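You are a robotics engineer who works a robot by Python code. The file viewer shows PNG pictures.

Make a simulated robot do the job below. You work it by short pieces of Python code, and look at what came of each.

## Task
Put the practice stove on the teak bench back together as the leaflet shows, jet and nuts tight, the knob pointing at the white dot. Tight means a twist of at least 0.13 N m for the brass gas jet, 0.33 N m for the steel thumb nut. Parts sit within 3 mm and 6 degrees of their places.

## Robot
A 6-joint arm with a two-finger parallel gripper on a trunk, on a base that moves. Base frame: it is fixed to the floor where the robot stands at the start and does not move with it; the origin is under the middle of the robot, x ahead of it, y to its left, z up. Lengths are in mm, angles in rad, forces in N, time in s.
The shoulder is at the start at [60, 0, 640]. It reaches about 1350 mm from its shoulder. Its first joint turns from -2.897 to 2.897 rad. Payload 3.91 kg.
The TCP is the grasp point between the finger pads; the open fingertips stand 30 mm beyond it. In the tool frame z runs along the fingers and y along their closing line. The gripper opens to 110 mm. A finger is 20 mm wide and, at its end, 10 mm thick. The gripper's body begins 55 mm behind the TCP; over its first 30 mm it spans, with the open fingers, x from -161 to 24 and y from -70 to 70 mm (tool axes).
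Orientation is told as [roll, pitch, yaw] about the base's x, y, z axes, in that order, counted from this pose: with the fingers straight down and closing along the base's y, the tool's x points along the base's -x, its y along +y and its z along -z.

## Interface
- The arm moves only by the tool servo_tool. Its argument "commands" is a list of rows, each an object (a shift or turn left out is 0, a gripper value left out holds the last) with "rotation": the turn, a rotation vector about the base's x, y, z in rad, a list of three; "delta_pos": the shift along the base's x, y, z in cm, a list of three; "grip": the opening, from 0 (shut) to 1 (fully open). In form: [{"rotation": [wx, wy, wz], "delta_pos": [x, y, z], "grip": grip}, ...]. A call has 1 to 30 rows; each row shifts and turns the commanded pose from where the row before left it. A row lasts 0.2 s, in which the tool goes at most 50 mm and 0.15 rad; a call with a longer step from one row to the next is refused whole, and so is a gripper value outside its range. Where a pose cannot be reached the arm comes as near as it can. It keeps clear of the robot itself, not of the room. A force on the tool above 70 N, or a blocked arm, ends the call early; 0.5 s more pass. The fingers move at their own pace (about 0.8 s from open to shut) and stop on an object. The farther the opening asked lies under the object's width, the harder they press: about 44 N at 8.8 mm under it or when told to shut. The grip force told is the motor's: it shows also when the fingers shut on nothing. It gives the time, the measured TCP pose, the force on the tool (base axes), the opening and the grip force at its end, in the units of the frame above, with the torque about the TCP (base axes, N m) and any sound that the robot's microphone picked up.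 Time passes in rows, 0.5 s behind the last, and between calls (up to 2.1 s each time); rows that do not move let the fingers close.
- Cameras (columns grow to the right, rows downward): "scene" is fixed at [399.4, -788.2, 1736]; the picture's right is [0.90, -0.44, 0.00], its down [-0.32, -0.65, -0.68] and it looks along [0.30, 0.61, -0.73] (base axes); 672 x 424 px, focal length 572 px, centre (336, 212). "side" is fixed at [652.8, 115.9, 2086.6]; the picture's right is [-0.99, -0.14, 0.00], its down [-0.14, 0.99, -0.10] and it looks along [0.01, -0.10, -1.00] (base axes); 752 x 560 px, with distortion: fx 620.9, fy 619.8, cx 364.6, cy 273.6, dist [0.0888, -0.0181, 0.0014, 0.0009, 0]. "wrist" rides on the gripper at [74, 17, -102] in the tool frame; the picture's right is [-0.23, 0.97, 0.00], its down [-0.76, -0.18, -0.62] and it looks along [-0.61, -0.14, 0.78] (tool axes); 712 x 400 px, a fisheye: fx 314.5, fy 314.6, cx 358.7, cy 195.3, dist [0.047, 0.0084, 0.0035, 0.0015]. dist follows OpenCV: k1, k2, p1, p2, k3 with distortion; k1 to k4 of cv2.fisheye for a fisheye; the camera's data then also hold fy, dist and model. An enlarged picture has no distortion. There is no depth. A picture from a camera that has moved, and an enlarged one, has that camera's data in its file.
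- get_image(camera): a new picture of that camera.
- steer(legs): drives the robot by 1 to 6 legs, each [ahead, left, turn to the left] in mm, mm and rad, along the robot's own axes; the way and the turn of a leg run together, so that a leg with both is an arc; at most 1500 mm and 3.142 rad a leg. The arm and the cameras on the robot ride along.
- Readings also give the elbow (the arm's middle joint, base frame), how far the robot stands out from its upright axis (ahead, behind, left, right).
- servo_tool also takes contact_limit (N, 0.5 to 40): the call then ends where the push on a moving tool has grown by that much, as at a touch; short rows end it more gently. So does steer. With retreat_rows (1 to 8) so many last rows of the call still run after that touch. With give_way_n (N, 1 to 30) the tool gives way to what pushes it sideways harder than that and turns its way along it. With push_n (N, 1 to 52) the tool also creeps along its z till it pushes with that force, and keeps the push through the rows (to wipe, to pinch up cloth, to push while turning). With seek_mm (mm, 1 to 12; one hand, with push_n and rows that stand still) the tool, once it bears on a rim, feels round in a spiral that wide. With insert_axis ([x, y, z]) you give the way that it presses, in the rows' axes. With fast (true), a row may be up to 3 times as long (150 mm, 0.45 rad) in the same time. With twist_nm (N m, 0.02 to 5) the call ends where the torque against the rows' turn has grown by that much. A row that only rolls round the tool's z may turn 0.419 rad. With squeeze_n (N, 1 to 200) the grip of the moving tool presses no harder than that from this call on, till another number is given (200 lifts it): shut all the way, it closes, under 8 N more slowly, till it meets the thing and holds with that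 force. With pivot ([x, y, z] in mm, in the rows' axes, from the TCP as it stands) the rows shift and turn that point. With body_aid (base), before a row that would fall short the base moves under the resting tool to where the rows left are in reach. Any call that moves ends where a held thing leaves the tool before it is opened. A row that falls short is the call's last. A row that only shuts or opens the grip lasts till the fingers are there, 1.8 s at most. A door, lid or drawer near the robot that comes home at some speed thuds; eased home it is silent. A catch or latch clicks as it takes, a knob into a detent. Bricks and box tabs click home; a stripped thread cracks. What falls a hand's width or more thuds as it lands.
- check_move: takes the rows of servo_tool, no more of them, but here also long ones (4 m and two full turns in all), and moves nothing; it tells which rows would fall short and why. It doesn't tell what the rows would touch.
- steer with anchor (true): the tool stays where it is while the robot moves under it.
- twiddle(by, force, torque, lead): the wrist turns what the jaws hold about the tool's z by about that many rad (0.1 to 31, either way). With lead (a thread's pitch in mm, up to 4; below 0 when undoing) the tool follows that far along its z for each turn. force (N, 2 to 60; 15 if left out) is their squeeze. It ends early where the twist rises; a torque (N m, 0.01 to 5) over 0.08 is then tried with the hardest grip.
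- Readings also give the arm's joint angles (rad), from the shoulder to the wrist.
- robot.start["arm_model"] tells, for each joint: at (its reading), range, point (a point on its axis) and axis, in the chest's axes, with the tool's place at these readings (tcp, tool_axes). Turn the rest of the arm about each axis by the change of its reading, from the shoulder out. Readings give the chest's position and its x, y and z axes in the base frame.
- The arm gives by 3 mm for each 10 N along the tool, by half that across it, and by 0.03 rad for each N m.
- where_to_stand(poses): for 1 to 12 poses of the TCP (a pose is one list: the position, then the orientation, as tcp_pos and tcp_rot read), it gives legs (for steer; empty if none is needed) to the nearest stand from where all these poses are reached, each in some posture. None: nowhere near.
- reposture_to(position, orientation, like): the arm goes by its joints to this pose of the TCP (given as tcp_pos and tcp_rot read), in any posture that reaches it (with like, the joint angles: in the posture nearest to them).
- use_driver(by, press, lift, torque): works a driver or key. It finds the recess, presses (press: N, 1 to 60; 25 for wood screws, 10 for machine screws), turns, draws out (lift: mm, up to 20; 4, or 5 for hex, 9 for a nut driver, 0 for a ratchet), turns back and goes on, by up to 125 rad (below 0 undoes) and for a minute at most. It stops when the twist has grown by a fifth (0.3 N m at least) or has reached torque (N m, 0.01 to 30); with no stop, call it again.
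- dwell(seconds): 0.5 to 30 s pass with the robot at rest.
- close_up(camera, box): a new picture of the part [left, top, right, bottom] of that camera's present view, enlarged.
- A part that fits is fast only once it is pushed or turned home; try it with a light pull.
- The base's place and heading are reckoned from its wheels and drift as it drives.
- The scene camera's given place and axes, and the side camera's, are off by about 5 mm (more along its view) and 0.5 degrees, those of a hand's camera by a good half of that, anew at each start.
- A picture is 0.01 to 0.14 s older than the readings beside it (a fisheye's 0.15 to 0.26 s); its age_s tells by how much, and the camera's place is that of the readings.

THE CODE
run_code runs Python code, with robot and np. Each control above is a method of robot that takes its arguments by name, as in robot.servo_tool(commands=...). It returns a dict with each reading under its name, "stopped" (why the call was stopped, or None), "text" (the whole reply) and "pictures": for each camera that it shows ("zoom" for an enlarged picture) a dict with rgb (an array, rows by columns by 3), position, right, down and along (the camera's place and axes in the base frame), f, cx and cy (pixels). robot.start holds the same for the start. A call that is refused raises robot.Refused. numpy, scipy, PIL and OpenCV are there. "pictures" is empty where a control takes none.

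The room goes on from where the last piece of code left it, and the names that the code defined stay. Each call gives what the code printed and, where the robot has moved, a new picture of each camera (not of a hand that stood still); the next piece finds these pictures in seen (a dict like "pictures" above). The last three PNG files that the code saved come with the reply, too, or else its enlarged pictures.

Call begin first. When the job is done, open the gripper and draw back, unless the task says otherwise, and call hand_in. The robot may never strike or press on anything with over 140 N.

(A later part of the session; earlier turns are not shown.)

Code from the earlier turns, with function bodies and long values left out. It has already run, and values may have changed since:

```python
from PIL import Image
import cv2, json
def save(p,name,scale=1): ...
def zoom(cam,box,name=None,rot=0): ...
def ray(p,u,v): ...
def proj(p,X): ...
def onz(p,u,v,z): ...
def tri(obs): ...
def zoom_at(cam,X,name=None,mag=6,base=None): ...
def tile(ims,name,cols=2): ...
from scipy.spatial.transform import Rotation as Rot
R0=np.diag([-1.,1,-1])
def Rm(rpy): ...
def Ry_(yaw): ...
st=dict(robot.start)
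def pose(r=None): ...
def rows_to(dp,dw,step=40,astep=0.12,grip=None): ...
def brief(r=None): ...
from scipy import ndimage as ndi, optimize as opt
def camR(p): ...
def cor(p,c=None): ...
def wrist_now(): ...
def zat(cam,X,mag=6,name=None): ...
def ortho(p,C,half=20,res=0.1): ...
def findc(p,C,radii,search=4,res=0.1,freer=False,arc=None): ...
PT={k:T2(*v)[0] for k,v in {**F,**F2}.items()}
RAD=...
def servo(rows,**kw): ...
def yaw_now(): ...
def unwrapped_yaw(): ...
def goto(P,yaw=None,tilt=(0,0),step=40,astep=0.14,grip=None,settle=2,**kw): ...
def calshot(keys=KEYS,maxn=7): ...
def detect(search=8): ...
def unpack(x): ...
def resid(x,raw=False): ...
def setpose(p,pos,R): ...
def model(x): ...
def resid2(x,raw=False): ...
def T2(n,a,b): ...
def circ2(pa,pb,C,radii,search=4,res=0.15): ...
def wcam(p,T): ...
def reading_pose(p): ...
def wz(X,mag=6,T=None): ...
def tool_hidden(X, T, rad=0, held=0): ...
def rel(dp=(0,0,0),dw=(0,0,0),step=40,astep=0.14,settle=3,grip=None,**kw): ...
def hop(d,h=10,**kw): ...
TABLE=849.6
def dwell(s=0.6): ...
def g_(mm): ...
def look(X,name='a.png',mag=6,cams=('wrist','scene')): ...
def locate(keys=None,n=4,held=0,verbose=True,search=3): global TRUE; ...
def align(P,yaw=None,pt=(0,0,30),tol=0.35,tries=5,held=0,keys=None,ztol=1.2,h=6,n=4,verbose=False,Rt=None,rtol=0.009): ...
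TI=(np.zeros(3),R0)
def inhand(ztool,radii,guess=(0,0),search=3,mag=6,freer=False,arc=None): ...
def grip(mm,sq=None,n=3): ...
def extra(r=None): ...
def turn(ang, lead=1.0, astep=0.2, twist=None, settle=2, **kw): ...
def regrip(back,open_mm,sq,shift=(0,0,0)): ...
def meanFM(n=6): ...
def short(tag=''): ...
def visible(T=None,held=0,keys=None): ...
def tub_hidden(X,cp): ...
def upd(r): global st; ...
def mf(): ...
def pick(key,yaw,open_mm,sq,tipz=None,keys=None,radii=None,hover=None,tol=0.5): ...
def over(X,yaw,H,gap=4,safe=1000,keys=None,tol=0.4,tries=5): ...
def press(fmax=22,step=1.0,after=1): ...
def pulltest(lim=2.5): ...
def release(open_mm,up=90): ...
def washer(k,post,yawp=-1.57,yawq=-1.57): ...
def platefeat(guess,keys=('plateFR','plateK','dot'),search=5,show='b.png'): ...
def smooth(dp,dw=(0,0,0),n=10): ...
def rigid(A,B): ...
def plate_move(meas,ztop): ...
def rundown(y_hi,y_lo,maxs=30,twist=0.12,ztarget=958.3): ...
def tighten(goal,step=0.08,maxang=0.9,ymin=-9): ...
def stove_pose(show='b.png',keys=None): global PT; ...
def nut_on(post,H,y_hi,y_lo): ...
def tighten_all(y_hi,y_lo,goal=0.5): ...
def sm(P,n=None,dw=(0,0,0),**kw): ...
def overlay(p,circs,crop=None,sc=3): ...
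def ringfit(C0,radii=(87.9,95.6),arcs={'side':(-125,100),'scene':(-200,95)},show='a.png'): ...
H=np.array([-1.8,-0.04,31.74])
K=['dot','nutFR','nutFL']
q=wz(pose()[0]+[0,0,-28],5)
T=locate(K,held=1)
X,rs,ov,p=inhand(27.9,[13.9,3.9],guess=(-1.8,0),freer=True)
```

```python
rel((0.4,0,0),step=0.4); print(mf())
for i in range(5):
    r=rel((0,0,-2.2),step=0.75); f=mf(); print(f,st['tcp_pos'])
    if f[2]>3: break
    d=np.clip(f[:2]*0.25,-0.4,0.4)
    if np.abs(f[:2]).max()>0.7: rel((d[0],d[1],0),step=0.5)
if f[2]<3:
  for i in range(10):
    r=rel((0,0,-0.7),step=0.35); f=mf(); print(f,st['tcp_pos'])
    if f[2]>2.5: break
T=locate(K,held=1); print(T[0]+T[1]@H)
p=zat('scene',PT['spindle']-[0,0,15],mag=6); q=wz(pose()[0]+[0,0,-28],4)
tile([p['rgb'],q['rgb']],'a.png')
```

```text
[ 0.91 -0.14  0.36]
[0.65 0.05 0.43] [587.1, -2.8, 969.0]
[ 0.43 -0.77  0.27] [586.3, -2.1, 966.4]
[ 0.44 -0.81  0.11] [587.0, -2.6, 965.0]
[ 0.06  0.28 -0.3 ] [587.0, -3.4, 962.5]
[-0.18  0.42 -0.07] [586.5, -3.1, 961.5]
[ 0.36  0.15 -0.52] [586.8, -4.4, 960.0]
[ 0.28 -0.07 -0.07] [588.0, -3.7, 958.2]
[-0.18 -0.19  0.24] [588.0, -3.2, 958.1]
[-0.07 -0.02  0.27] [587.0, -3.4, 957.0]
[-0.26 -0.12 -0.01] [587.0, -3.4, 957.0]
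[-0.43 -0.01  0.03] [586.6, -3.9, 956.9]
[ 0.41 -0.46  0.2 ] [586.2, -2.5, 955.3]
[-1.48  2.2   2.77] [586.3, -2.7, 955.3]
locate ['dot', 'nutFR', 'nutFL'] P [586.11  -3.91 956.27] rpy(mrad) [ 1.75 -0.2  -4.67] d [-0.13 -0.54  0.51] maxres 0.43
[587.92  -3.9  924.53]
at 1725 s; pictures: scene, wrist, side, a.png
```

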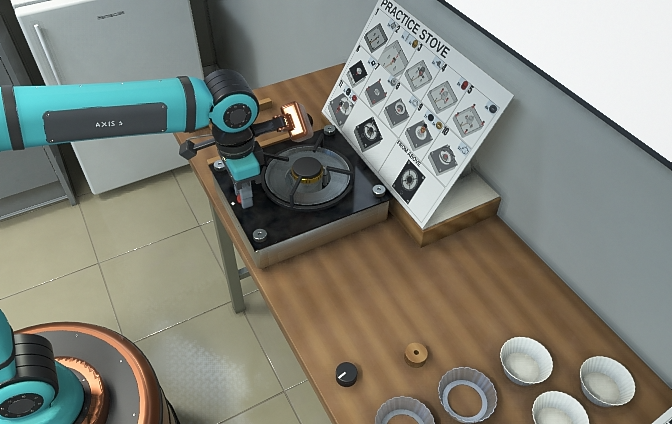

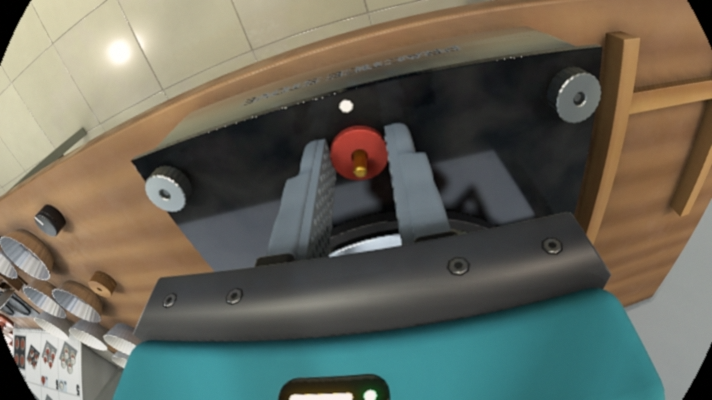

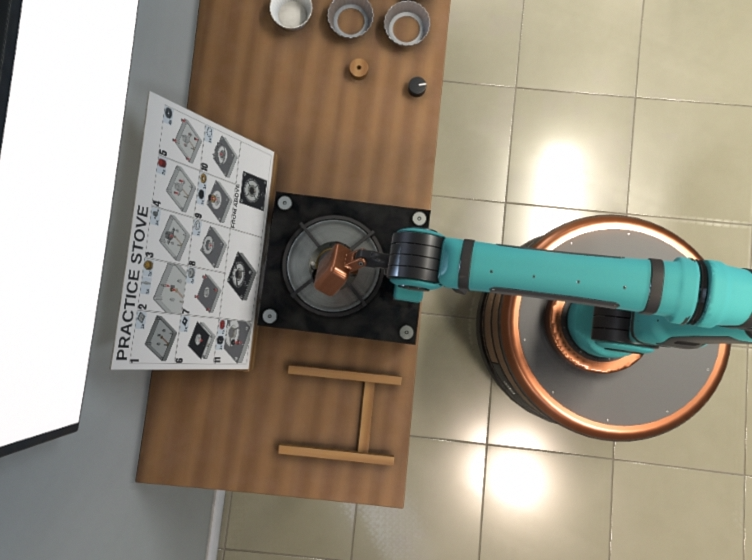

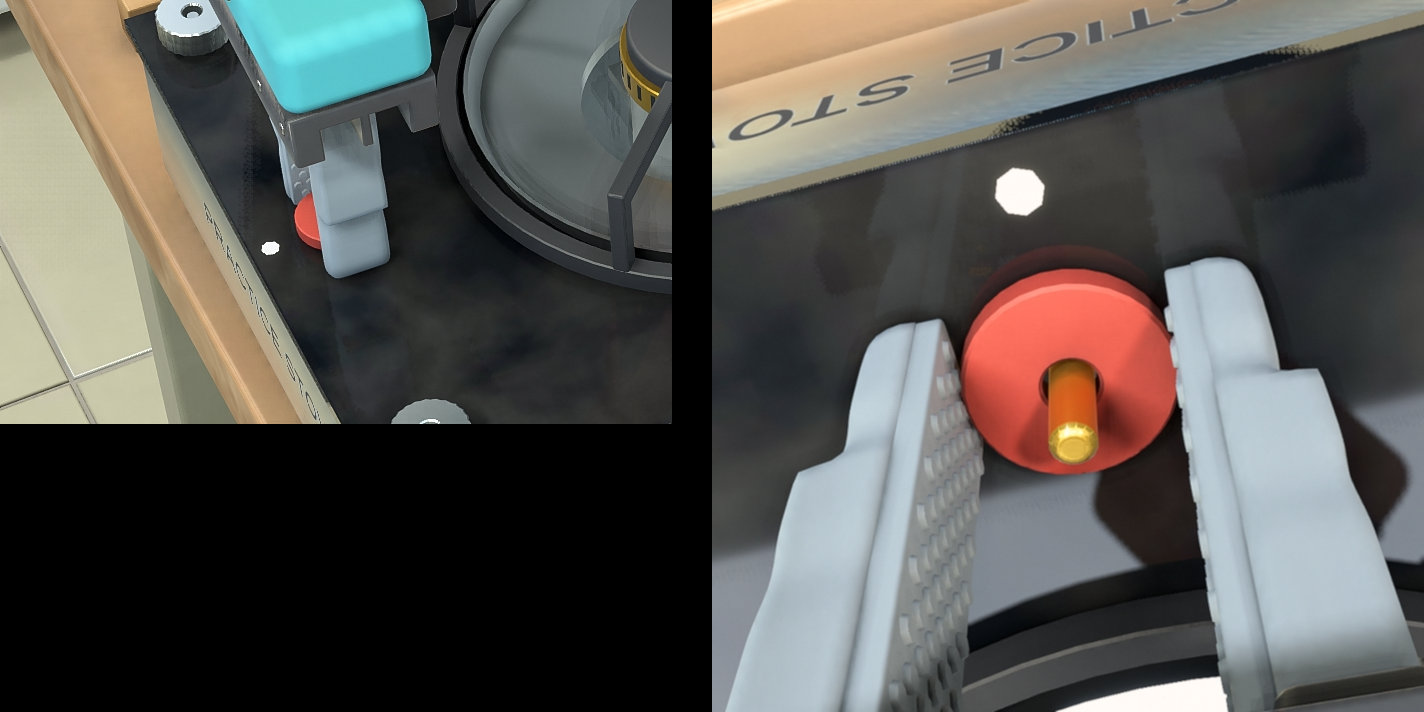

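```python
rel((0,0,0.4),step=0.4)
servo([{'grip':g_(46)},{},{}])
obs=[];ims=[]
for dz in (8,20,30):
    rel((0,0,dz),step=5)
    T=locate(K)
    p=wz(PT['spindle'],6,T); c=wcam(p,T)
    X,rs,ov,s=findc(c,PT['spindle'],[1.6],search=2,res=0.04,freer=True); print(X,rs); obs.append((c,*proj(c,X))); ims.append(cv2.resize(ov,(400,400)))
    X,rs,ov,s=findc(c,np.array([586.8,-3.5,929.6]),[14.0],search=2,res=0.1,freer=True); print(' washer',X,rs); ims.append(cv2.resize(ov,(400,400)))
print(tri(obs))
tile(ims,'a.png',2)
```

```text
locate ['dot', 'nutFR', 'nutFL'] P [585.7   -3.74 963.61] rpy(mrad) [ 2.46 -1.99 -3.1 ] d [ 0.31 -0.62 -0.38] maxres 0.37
[585.98  -3.39 945.4 ] [1.7]
 washer [586.37  -3.5  929.6 ] [13.94]
locate ['dot', 'nutFR', 'nutFL'] P [586.28  -3.68 983.18] rpy(mrad) [ 1.63 -2.19 -3.32] d [ 0.03 -0.13 -0.24] maxres 0.35
[586.18  -3.37 945.4 ] [1.73]
 washer [586.45  -3.46 929.6 ] [13.97]
locate ['dot', 'nutFR', 'nutFL'] P [ 586.21   -3.65 1013.56] rpy(mrad) [ 1.56 -0.4  -3.3 ] d [-0.42 -0.74 -0.41] maxres 0.26
[586.19  -3.39 945.4 ] [1.57]
 washer [586.49  -3.44 929.6 ] [13.96]
(array([586.68,  -3.5 , 944.37]), [0.04691659429415479, 0.06298501295792754, 0.026277450580640786])
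at 1734 s; pictures: scene, wrist, side, a.png
```

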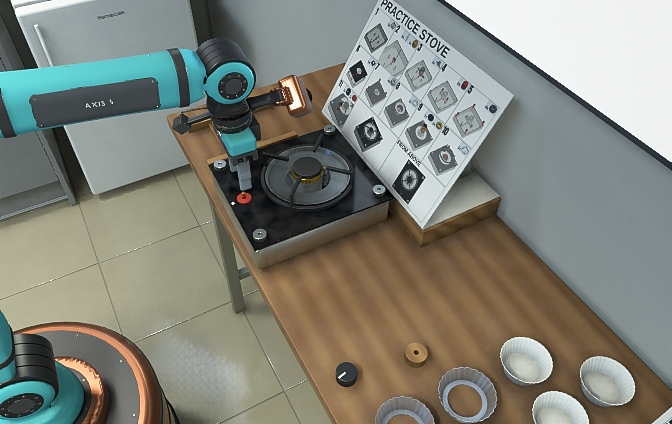

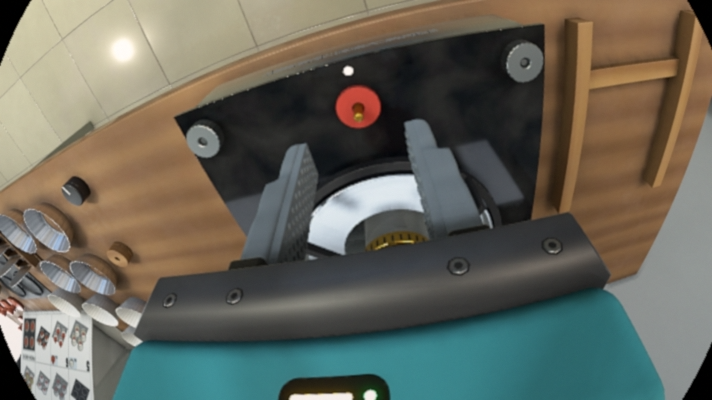

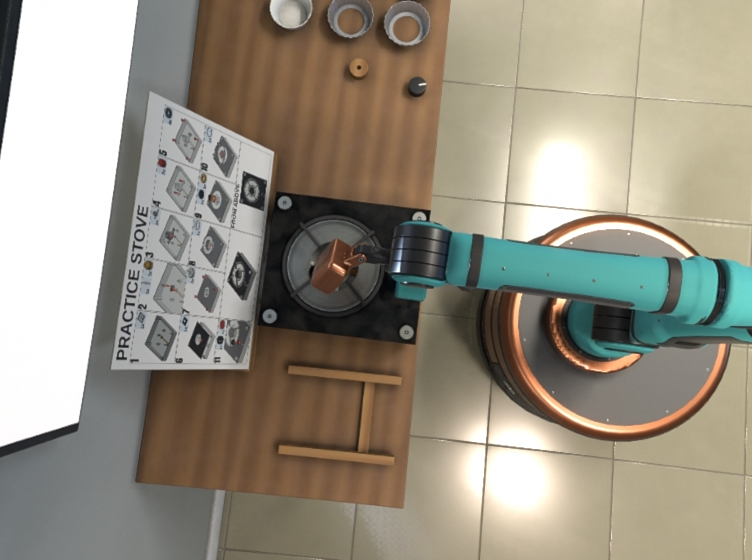

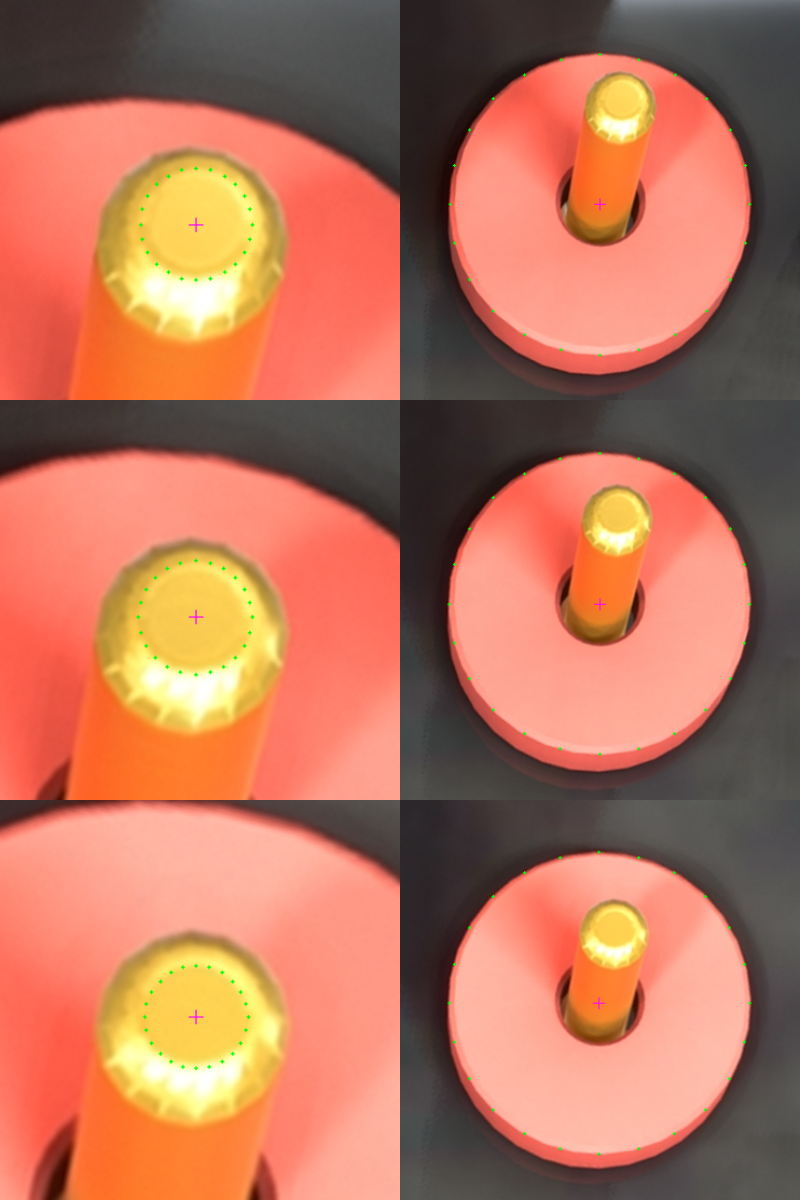

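```python
PT['spindle']=np.array([586.68,-3.5,944.4]); RAD['spindle']=[1.65]
PT['rwS']=np.array([586.5,-3.46,929.5]); RAD['rwS']=[13.96]
rel((0,0,25),step=15)
# knob from both fixed cameras while the arm is clear of it
pa=zat('side',PT['knob'],mag=6); pb=zat('scene',PT['knob'],mag=6)
C,r0,e,ims=circ2(pa,pb,PT['knob'],[17.4],search=2,res=0.1); print(C,r0,e)
def linedir(c,C,half=20,res=0.05):
    im,n=ortho(c,C,half,res); g=im.astype(float).min(-1)
    yy,xx=np.mgrid[:2*n+1,:2*n+1]; rr=np.hypot(yy-n,xx-n)*res
    m=(g>0.5*(np.percentile(g[rr<15],99)+np.median(g[rr<15])))&(rr<17.5)
    lab,k=ndi.label(m); sz=ndi.sum(m,lab,range(1,k+1)); m=lab==(1+np.argmax(sz))
    P=np.stack([C[0]-(yy[m]-n)*res,C[1]-(xx[m]-n)*res],1); mu=P.mean(0); w,v=np.linalg.eigh(np.cov((P-mu).T)); d=v[:,1]
    if d@(mu-C[:2])<0: d=-d
    ov=im.copy(); ov[m^ndi.binary_erosion(m)]=(255,0,0)
    return np.degrees(np.arctan2(d[1],d[0]))%360, mu, np.sqrt(12*w), ov
obs=[]
for p in (pa,pb):
    a,mu,L,ov=linedir(cor(p),C); print(a,mu,L,np.degrees(np.arctan2(*(mu-C[:2])[::-1]))%360); ims.append(cv2.resize(ov,(300,300),interpolation=cv2.INTER_AREA)); obs.append((cor(p),*proj(cor(p),np.r_[mu,C[2]])))
print(tri(obs))
tile(ims,'a.png',4)
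goto([C[0],C[1],1040],0.246,grip=g_(50)); goto([C[0],C[1],925],0.246,step=25); brief()
```

```text
[ 614.64 -393.69  868.33] [17.35] 0.04794842245932008
195.52806729719262 [ 604.77 -396.57] [ 2.82 14.06] 196.28354647463917
195.48168339452405 [ 604.82 -395.94] [ 2.77 14.27] 192.93269832329187
(array([ 604.73, -396.26,  869.  ]), [0.0717160839512673, 0.07171608395102318])
t 1739.8 p [ 614.2 -395.1  923.4] rot [0.004, 0.0, 0.245] F [-0.6, -0.4, -0.1] M [0.02, -0.03, 0.02] w 50.3 gf 0.2 stop None
at 1740 s; pictures: scene, wrist, side, a.png
```

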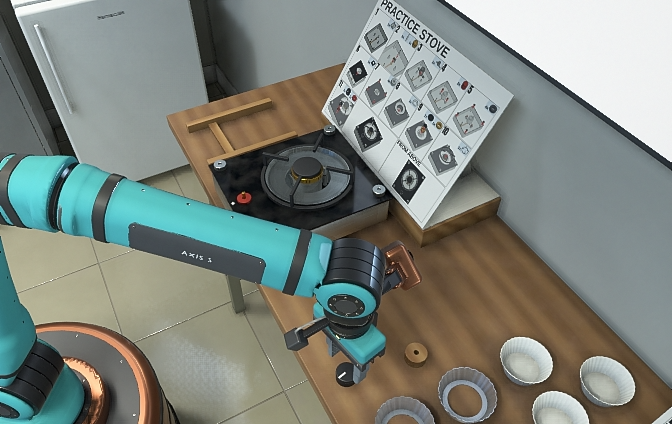

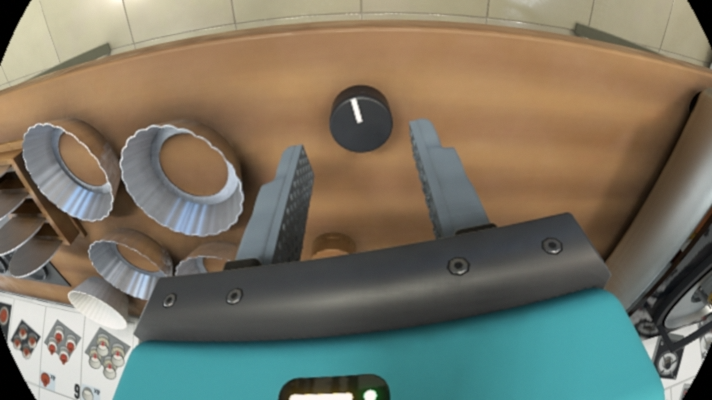

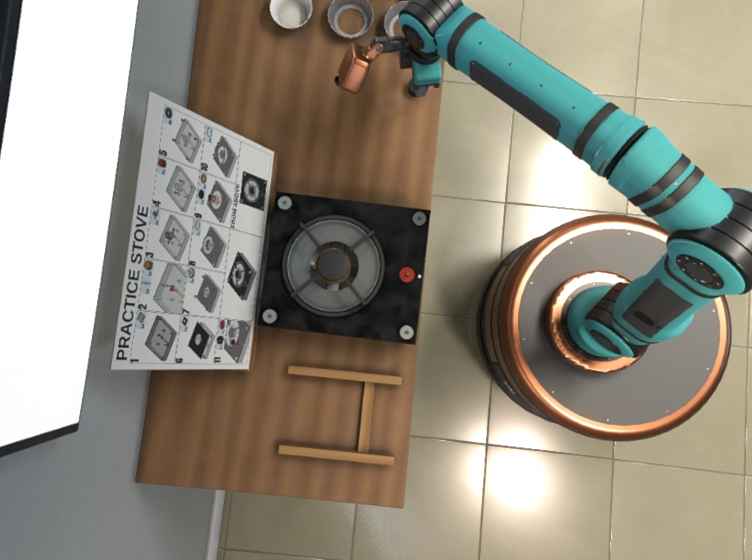

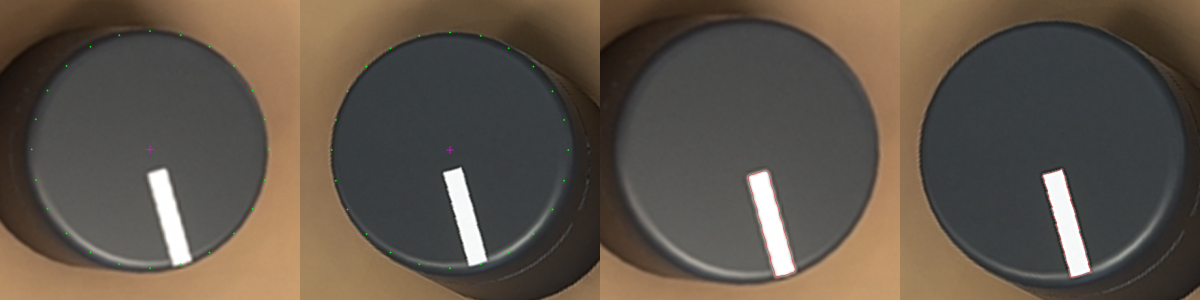

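```python
PT['knob']=np.array([614.58,-393.53,868.3]); RAD['knob']=[17.4]
T=align([614.58,-393.53,878],0.247,tol=0.5,tries=3,keys=['knob'],ztol=3)
z=(T[0]+T[1]@[0,0,30])[2]
r=rel((0,0,TABLE+4-z),step=3,contact_limit=4); brief()
T=locate(['knob']); ct=T[1].T@(PT['knob']-T[0]); print('in tool',ct)
p=wz(PT['knob'],4,T); a,mu,L,ov=linedir(wcam(p,T),np.array([614.58,-393.53,869.0])); print(a,mu,L)
tile([p['rgb'],ov],'a.png')
```

```text
align err [  0.72   1.54 -16.2 ] rot [-3.76 -0.46  1.38]
  align err [-0.45 -0.03 -1.12] rot [-3.9  -0.59  2.26]
t 1746.2 p [ 616.6 -393.1  884.1] rot [0.004, 0.0, 0.245] F [0.9, 0.3, 0.2] M [-0.01, -0.01, -0.01] w 50.3 gf 0.2 stop None
locate ['knob'] P [ 615.18 -393.1   883.91] rpy(mrad) [  3.82   0.92 246.01] d [-0.1   0.07 -0.06] maxres 0.00
in tool [ 0.67 -0.33 15.61]
193.63243339223487 [ 604.73 -396.19] [ 3.16 14.9 ]
at 1747 s; pictures: scene, wrist, side, a.png
```

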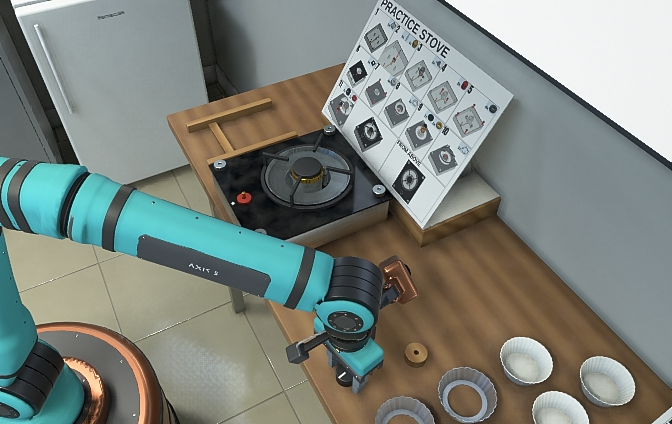

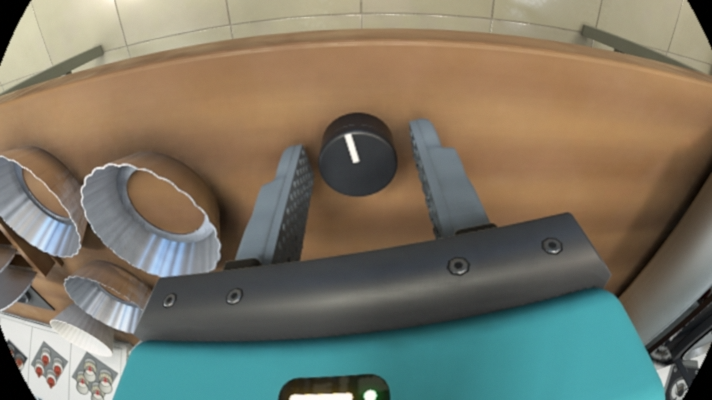

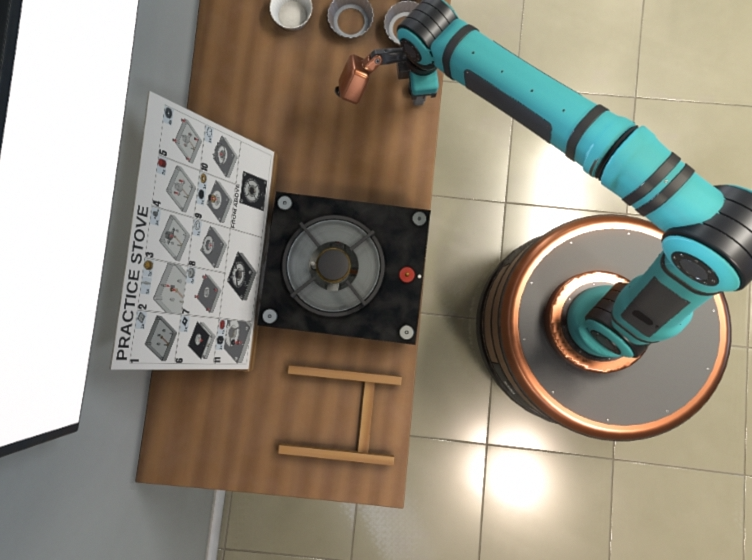

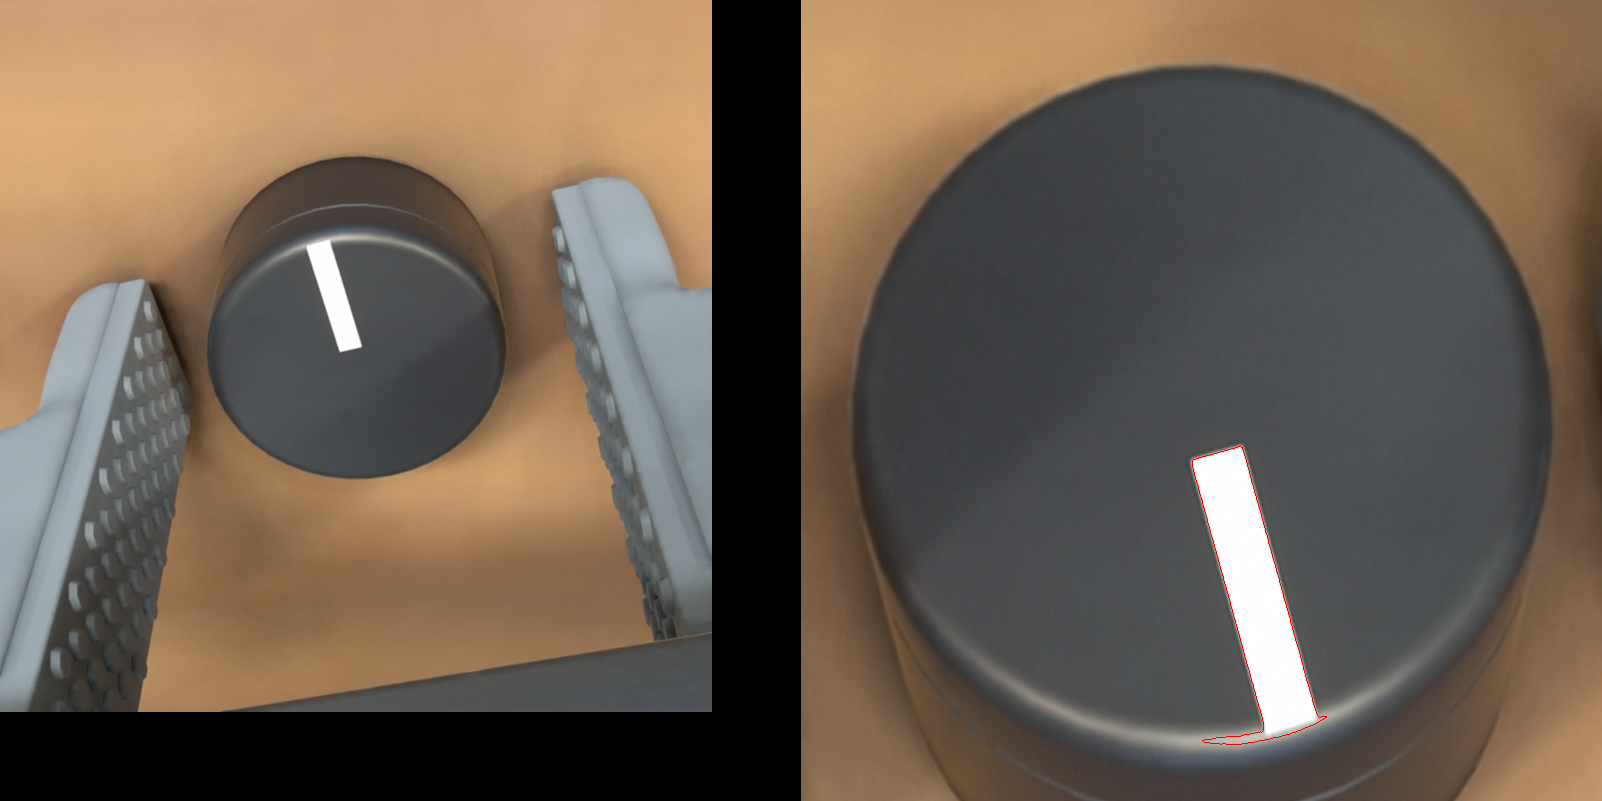

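```python
def linedir(c,C,half=20,res=0.05,th=0.82):
    im,n=ortho(c,C,half,res); g=im.astype(float).min(-1)
    yy,xx=np.mgrid[:2*n+1,:2*n+1]; rr=np.hypot(yy-n,xx-n)*res
    hi=np.percentile(g[rr<15],99); lo=np.median(g[rr<15])
    m=(g>lo+th*(hi-lo))&(rr<18.5); m=ndi.binary_opening(m,np.ones((15,15)))
    lab,k=ndi.label(m); sz=ndi.sum(m,lab,range(1,k+1)); m=lab==(1+np.argmax(sz))
    P=np.stack([C[0]-(yy[m]-n)*res,C[1]-(xx[m]-n)*res],1); mu=P.mean(0); w,v=np.linalg.eigh(np.cov((P-mu).T)); d=v[:,1]
    if d@(mu-C[:2])<0: d=-d
    ov=im.copy(); ov[m^ndi.binary_erosion(m)]=(255,0,0)
    return np.degrees(np.arctan2(d[1],d[0]))%360, mu, np.sqrt(12*w), ov
def knob_in_hand(zt):
    Cg=R0@np.array([0.3,0,zt]); p=wz(Cg,4,TI); c=wcam(p,TI)
    a,mu,L,ov=linedir(c,Cg); ctr=mu-10.2*np.array([np.cos(np.radians(a)),np.sin(np.radians(a))])
    return a,R0.T@np.r_[mu,Cg[2]],R0.T@np.r_[ctr,Cg[2]],L,ov,p
print(knob_in_hand(14.9)[:4])
grip(0,38,n=5); print('w',st['width'],'gf',st['gripper_force'],st['force'])
print(knob_in_hand(14.9)[:4])
rel((0,0,12),step=3,settle=0); rel((0,0,25),step=12); dwell()
a,mu,ctr,L,ov,p=knob_in_hand(14.9); print(a,mu,ctr,L); brief()
tile([p['rgb'],ov],'a.png')
```

```text
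(np.float64(181.33492213352275), array([10.57, -0.57, 14.9 ]), array([ 0.38, -0.33, 14.9 ]), array([ 2.51, 14.05]))
w 34.6 gf 34.6 [0.4, -0.3, -0.3]
(np.float64(181.29903622581108), array([10.35, -0.11, 14.9 ]), array([ 0.15,  0.12, 14.9 ]), array([ 2.52, 14.09]))
181.33004401213375 [10.36 -0.11 14.9 ] [ 0.17  0.13 14.9 ] [ 2.51 14.1 ]
t 1751.9 p [ 615.2 -392.9  921. ] rot [-0.002, 0.0, 0.247] F [-0.8, -0.4, 0.2] M [-0.02, -0.03, 0.01] w 34.6 gf 35.3 stop None
at 1752 s; pictures: scene, wrist, side, a.png
```

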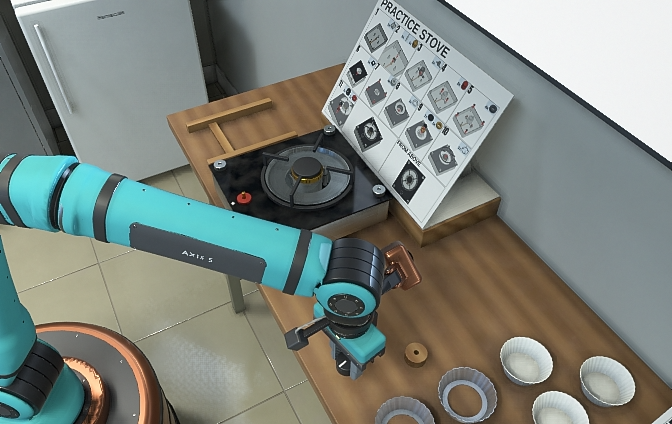

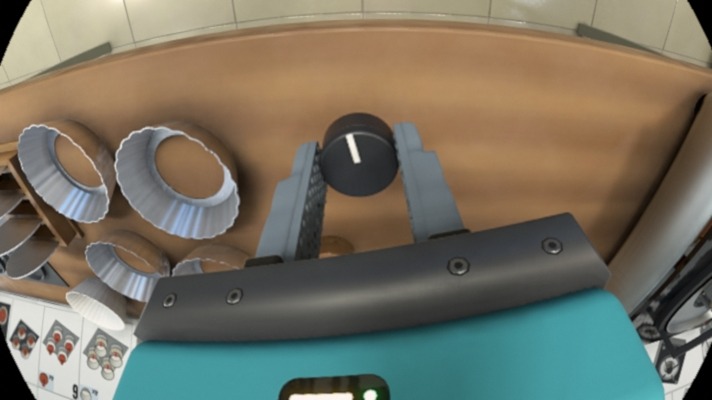

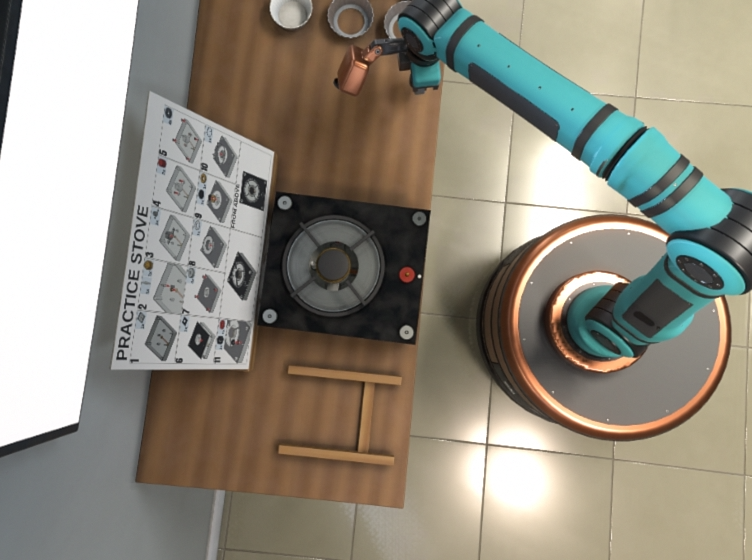

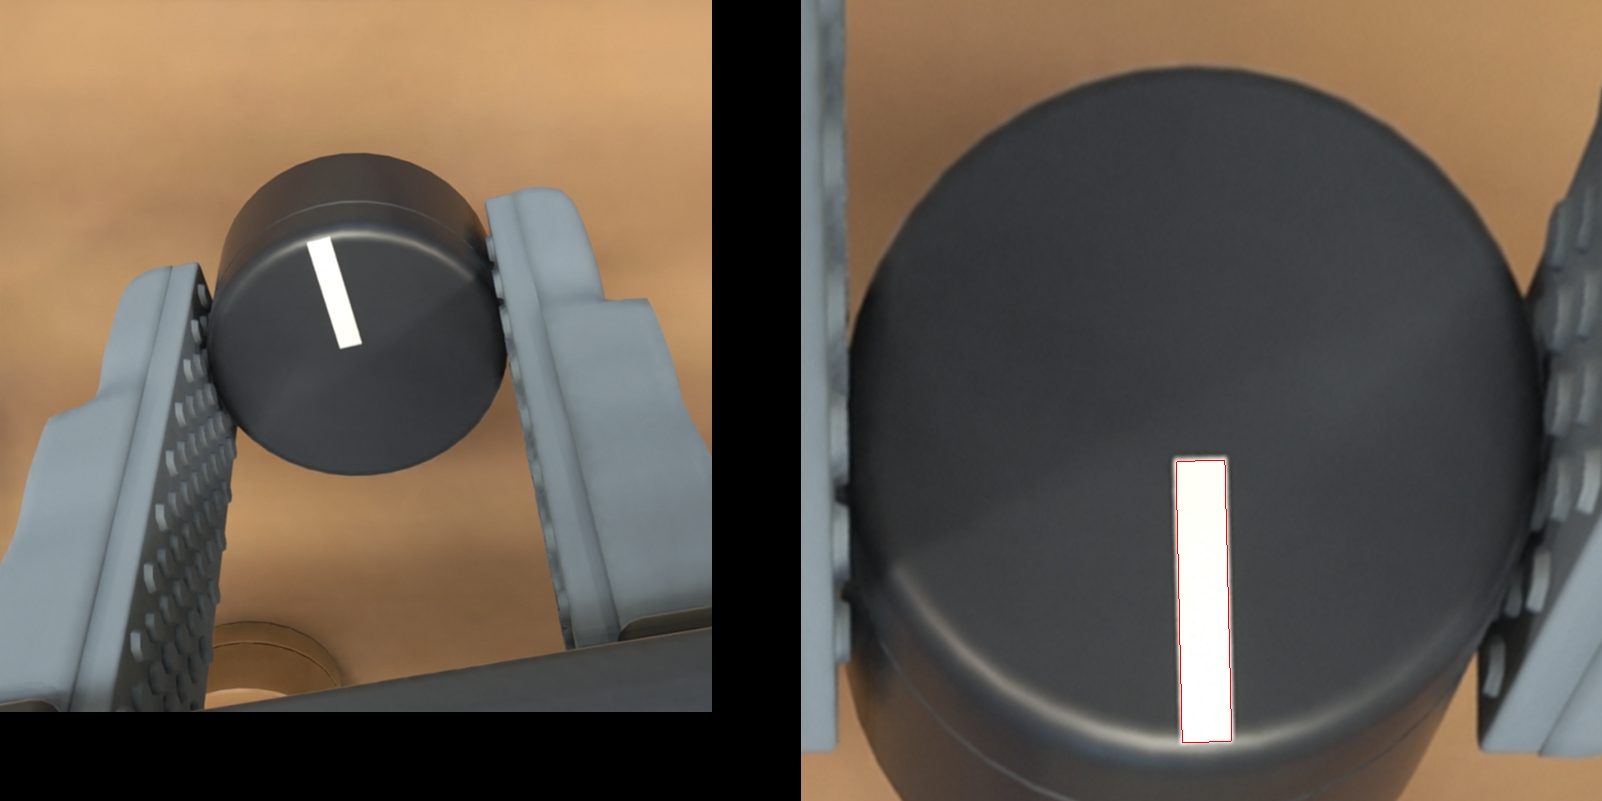

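```python
H=np.array([0.17,0.13,34.2])
rel((0,0,1040-st['tcp_pos'][2]),step=30)
T=over(PT['spindle'],0.0,H,gap=12,safe=1040,keys=K)
a,mu,ctr,L,ov,p=knob_in_hand(14.9); print(a,mu,ctr,L)
Xl=T[0]+T[1]@mu; print('line centre by wrist',Xl)
ps=zat('scene',Xl,mag=6); c=cor(ps)
im,n=ortho(c,T[0]+T[1]@ctr,25,0.0625)
for k in range(72):
    t=k*np.pi/36; cv2.circle(im,(int(n+17.5/0.0625*np.cos(t)),int(n+17.5/0.0625*np.sin(t))),1,(0,255,0),-1)
d=(Xl-(T[0]+T[1]@ctr))/0.0625; cv2.drawMarker(im,(int(n-d[1]),int(n-d[0])),(255,0,0),cv2.MARKER_CROSS,20,1)
tile([ps['rgb'],im],'a.png')
```

```text
locate ['dot', 'nutFR', 'nutFL'] P [586.13  -6.08 998.37] rpy(mrad) [-2.02 -2.41 -5.28] d [ 0.31  0.29 -0.12] maxres 0.32
  align err [ 0.64  2.52 -7.77] rot [2.02 2.4  5.28]
locate ['dot', 'nutFR', 'nutFL'] P [586.24  -3.6  990.66] rpy(mrad) [-1.15 -1.7  -4.86] d [-0.34 -0.49  0.16] maxres 0.31
  align err [ 0.55  0.01 -0.06] rot [1.15 1.7  4.87]
locate ['dot', 'nutFR', 'nutFL'] P [587.31  -2.83 990.7 ] rpy(mrad) [-2.1  -1.31 -5.08] d [-0.25  0.17  0.57] maxres 0.38
  align err [-0.5  -0.73 -0.1 ] rot [2.11 1.3  5.08]
locate ['dot', 'nutFR', 'nutFL'] P [586.82  -3.17 990.67] rpy(mrad) [-1.96 -1.3  -5.02] d [-0.24  0.24  0.58] maxres 0.33
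  align err [-0.01 -0.4  -0.07] rot [1.96 1.29 5.02]
185.72619424650588 [10.29 -0.86 14.9 ] [ 0.14  0.15 14.9 ] [ 2.53 14.11]
line centre by wrist [576.55  -4.01 975.76]
at 1764 s; pictures: scene, wrist, side, b.png, a.png
```

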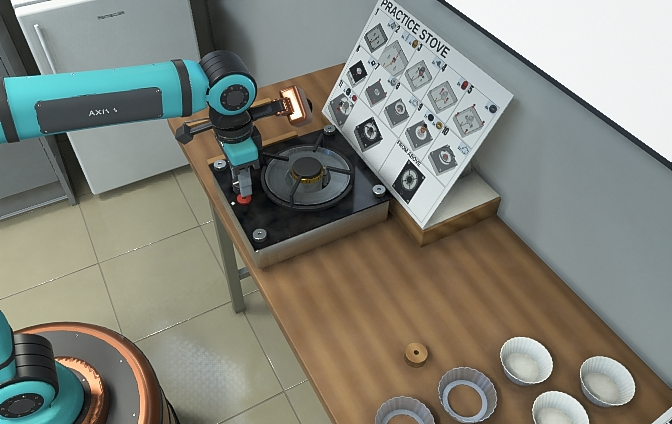

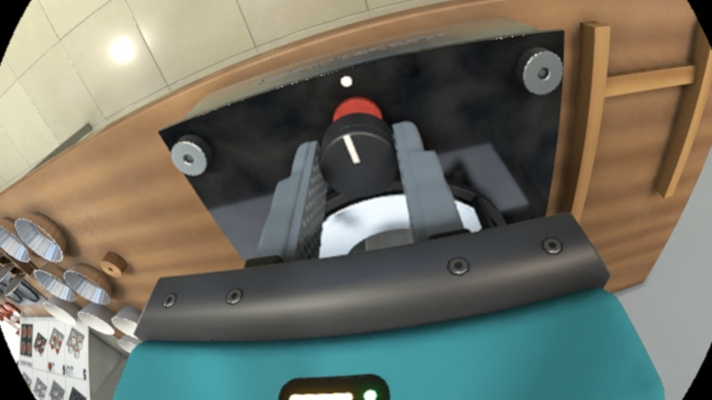

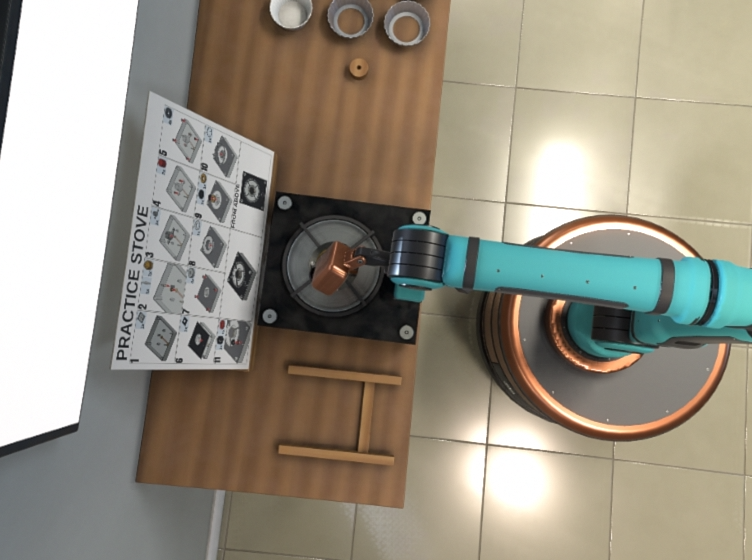

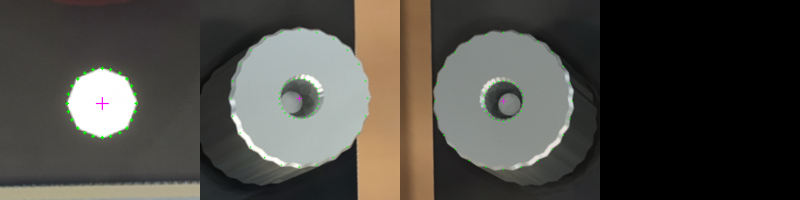

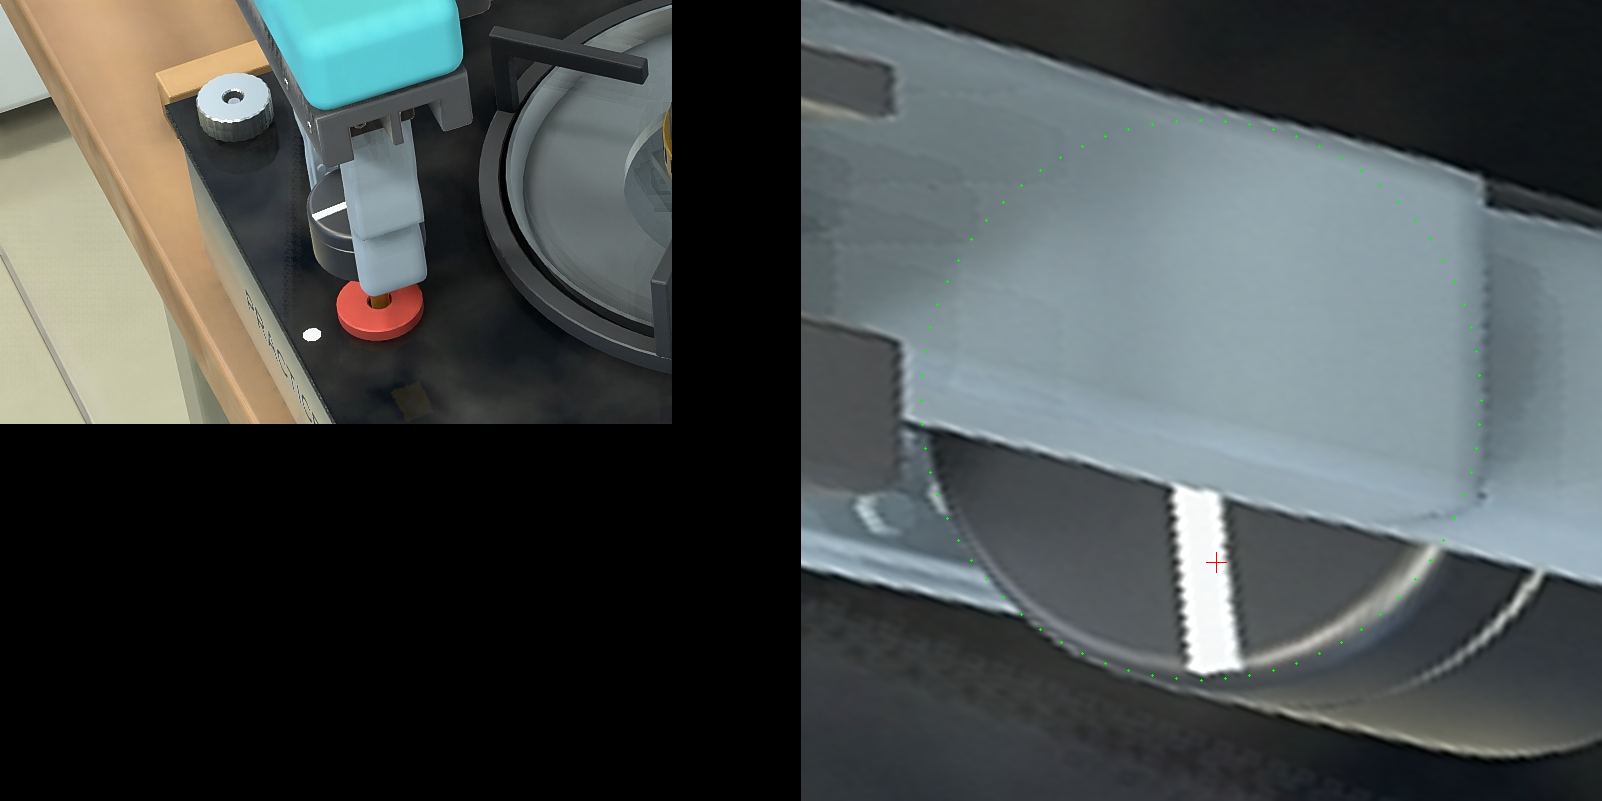

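```python
H=np.array([0.22,0.15,34.0])
YK=-np.radians(a-181.3)
rel((0,0,0),dw=(0,0,YK+0.005),astep=0.02)
a,mu,ctr,L,ov,p=knob_in_hand(14.9); print(a,mu,ctr,L); brief()
dwell(3)
a,mu,ctr,L,ov,p=knob_in_hand(14.9); print(a,mu,ctr,L); brief()
T=locate(K,held=1); print('line azimuth',a+np.degrees(Rot.from_matrix(T[1]@R0.T).as_euler('xyz')[2]))
tile([p['rgb'],ov],'a.png')
```

```text
185.75681113581902 [10.28 -0.87 14.9 ] [ 0.14  0.16 14.9 ] [ 2.53 14.11]
t 1765.7 p [586.4  -3.4 990.6] rot [-0.002, 0.001, -0.078] F [0.6, 0.9, 0.1] M [0.0, -0.01, 0.0] w 35.0 gf 34.8 stop None
185.77130363333214 [10.29 -0.87 14.9 ] [ 0.14  0.16 14.9 ] [ 2.53 14.12]
t 1768.7 p [586.4  -3.4 990.6] rot [-0.002, 0.001, -0.078] F [-0.4, -0.7, -0.8] M [0.01, -0.02, 0.01] w 35.0 gf 34.5 stop None
locate ['dot', 'nutFR', 'nutFL'] P [586.96  -4.41 990.18] rpy(mrad) [ -0.5    1.22 -78.  ] d [ 0.45 -0.42 -0.36] maxres 0.24
line azimuth 181.3023851082198
at 1769 s; pictures: scene, wrist, side, a.png
```

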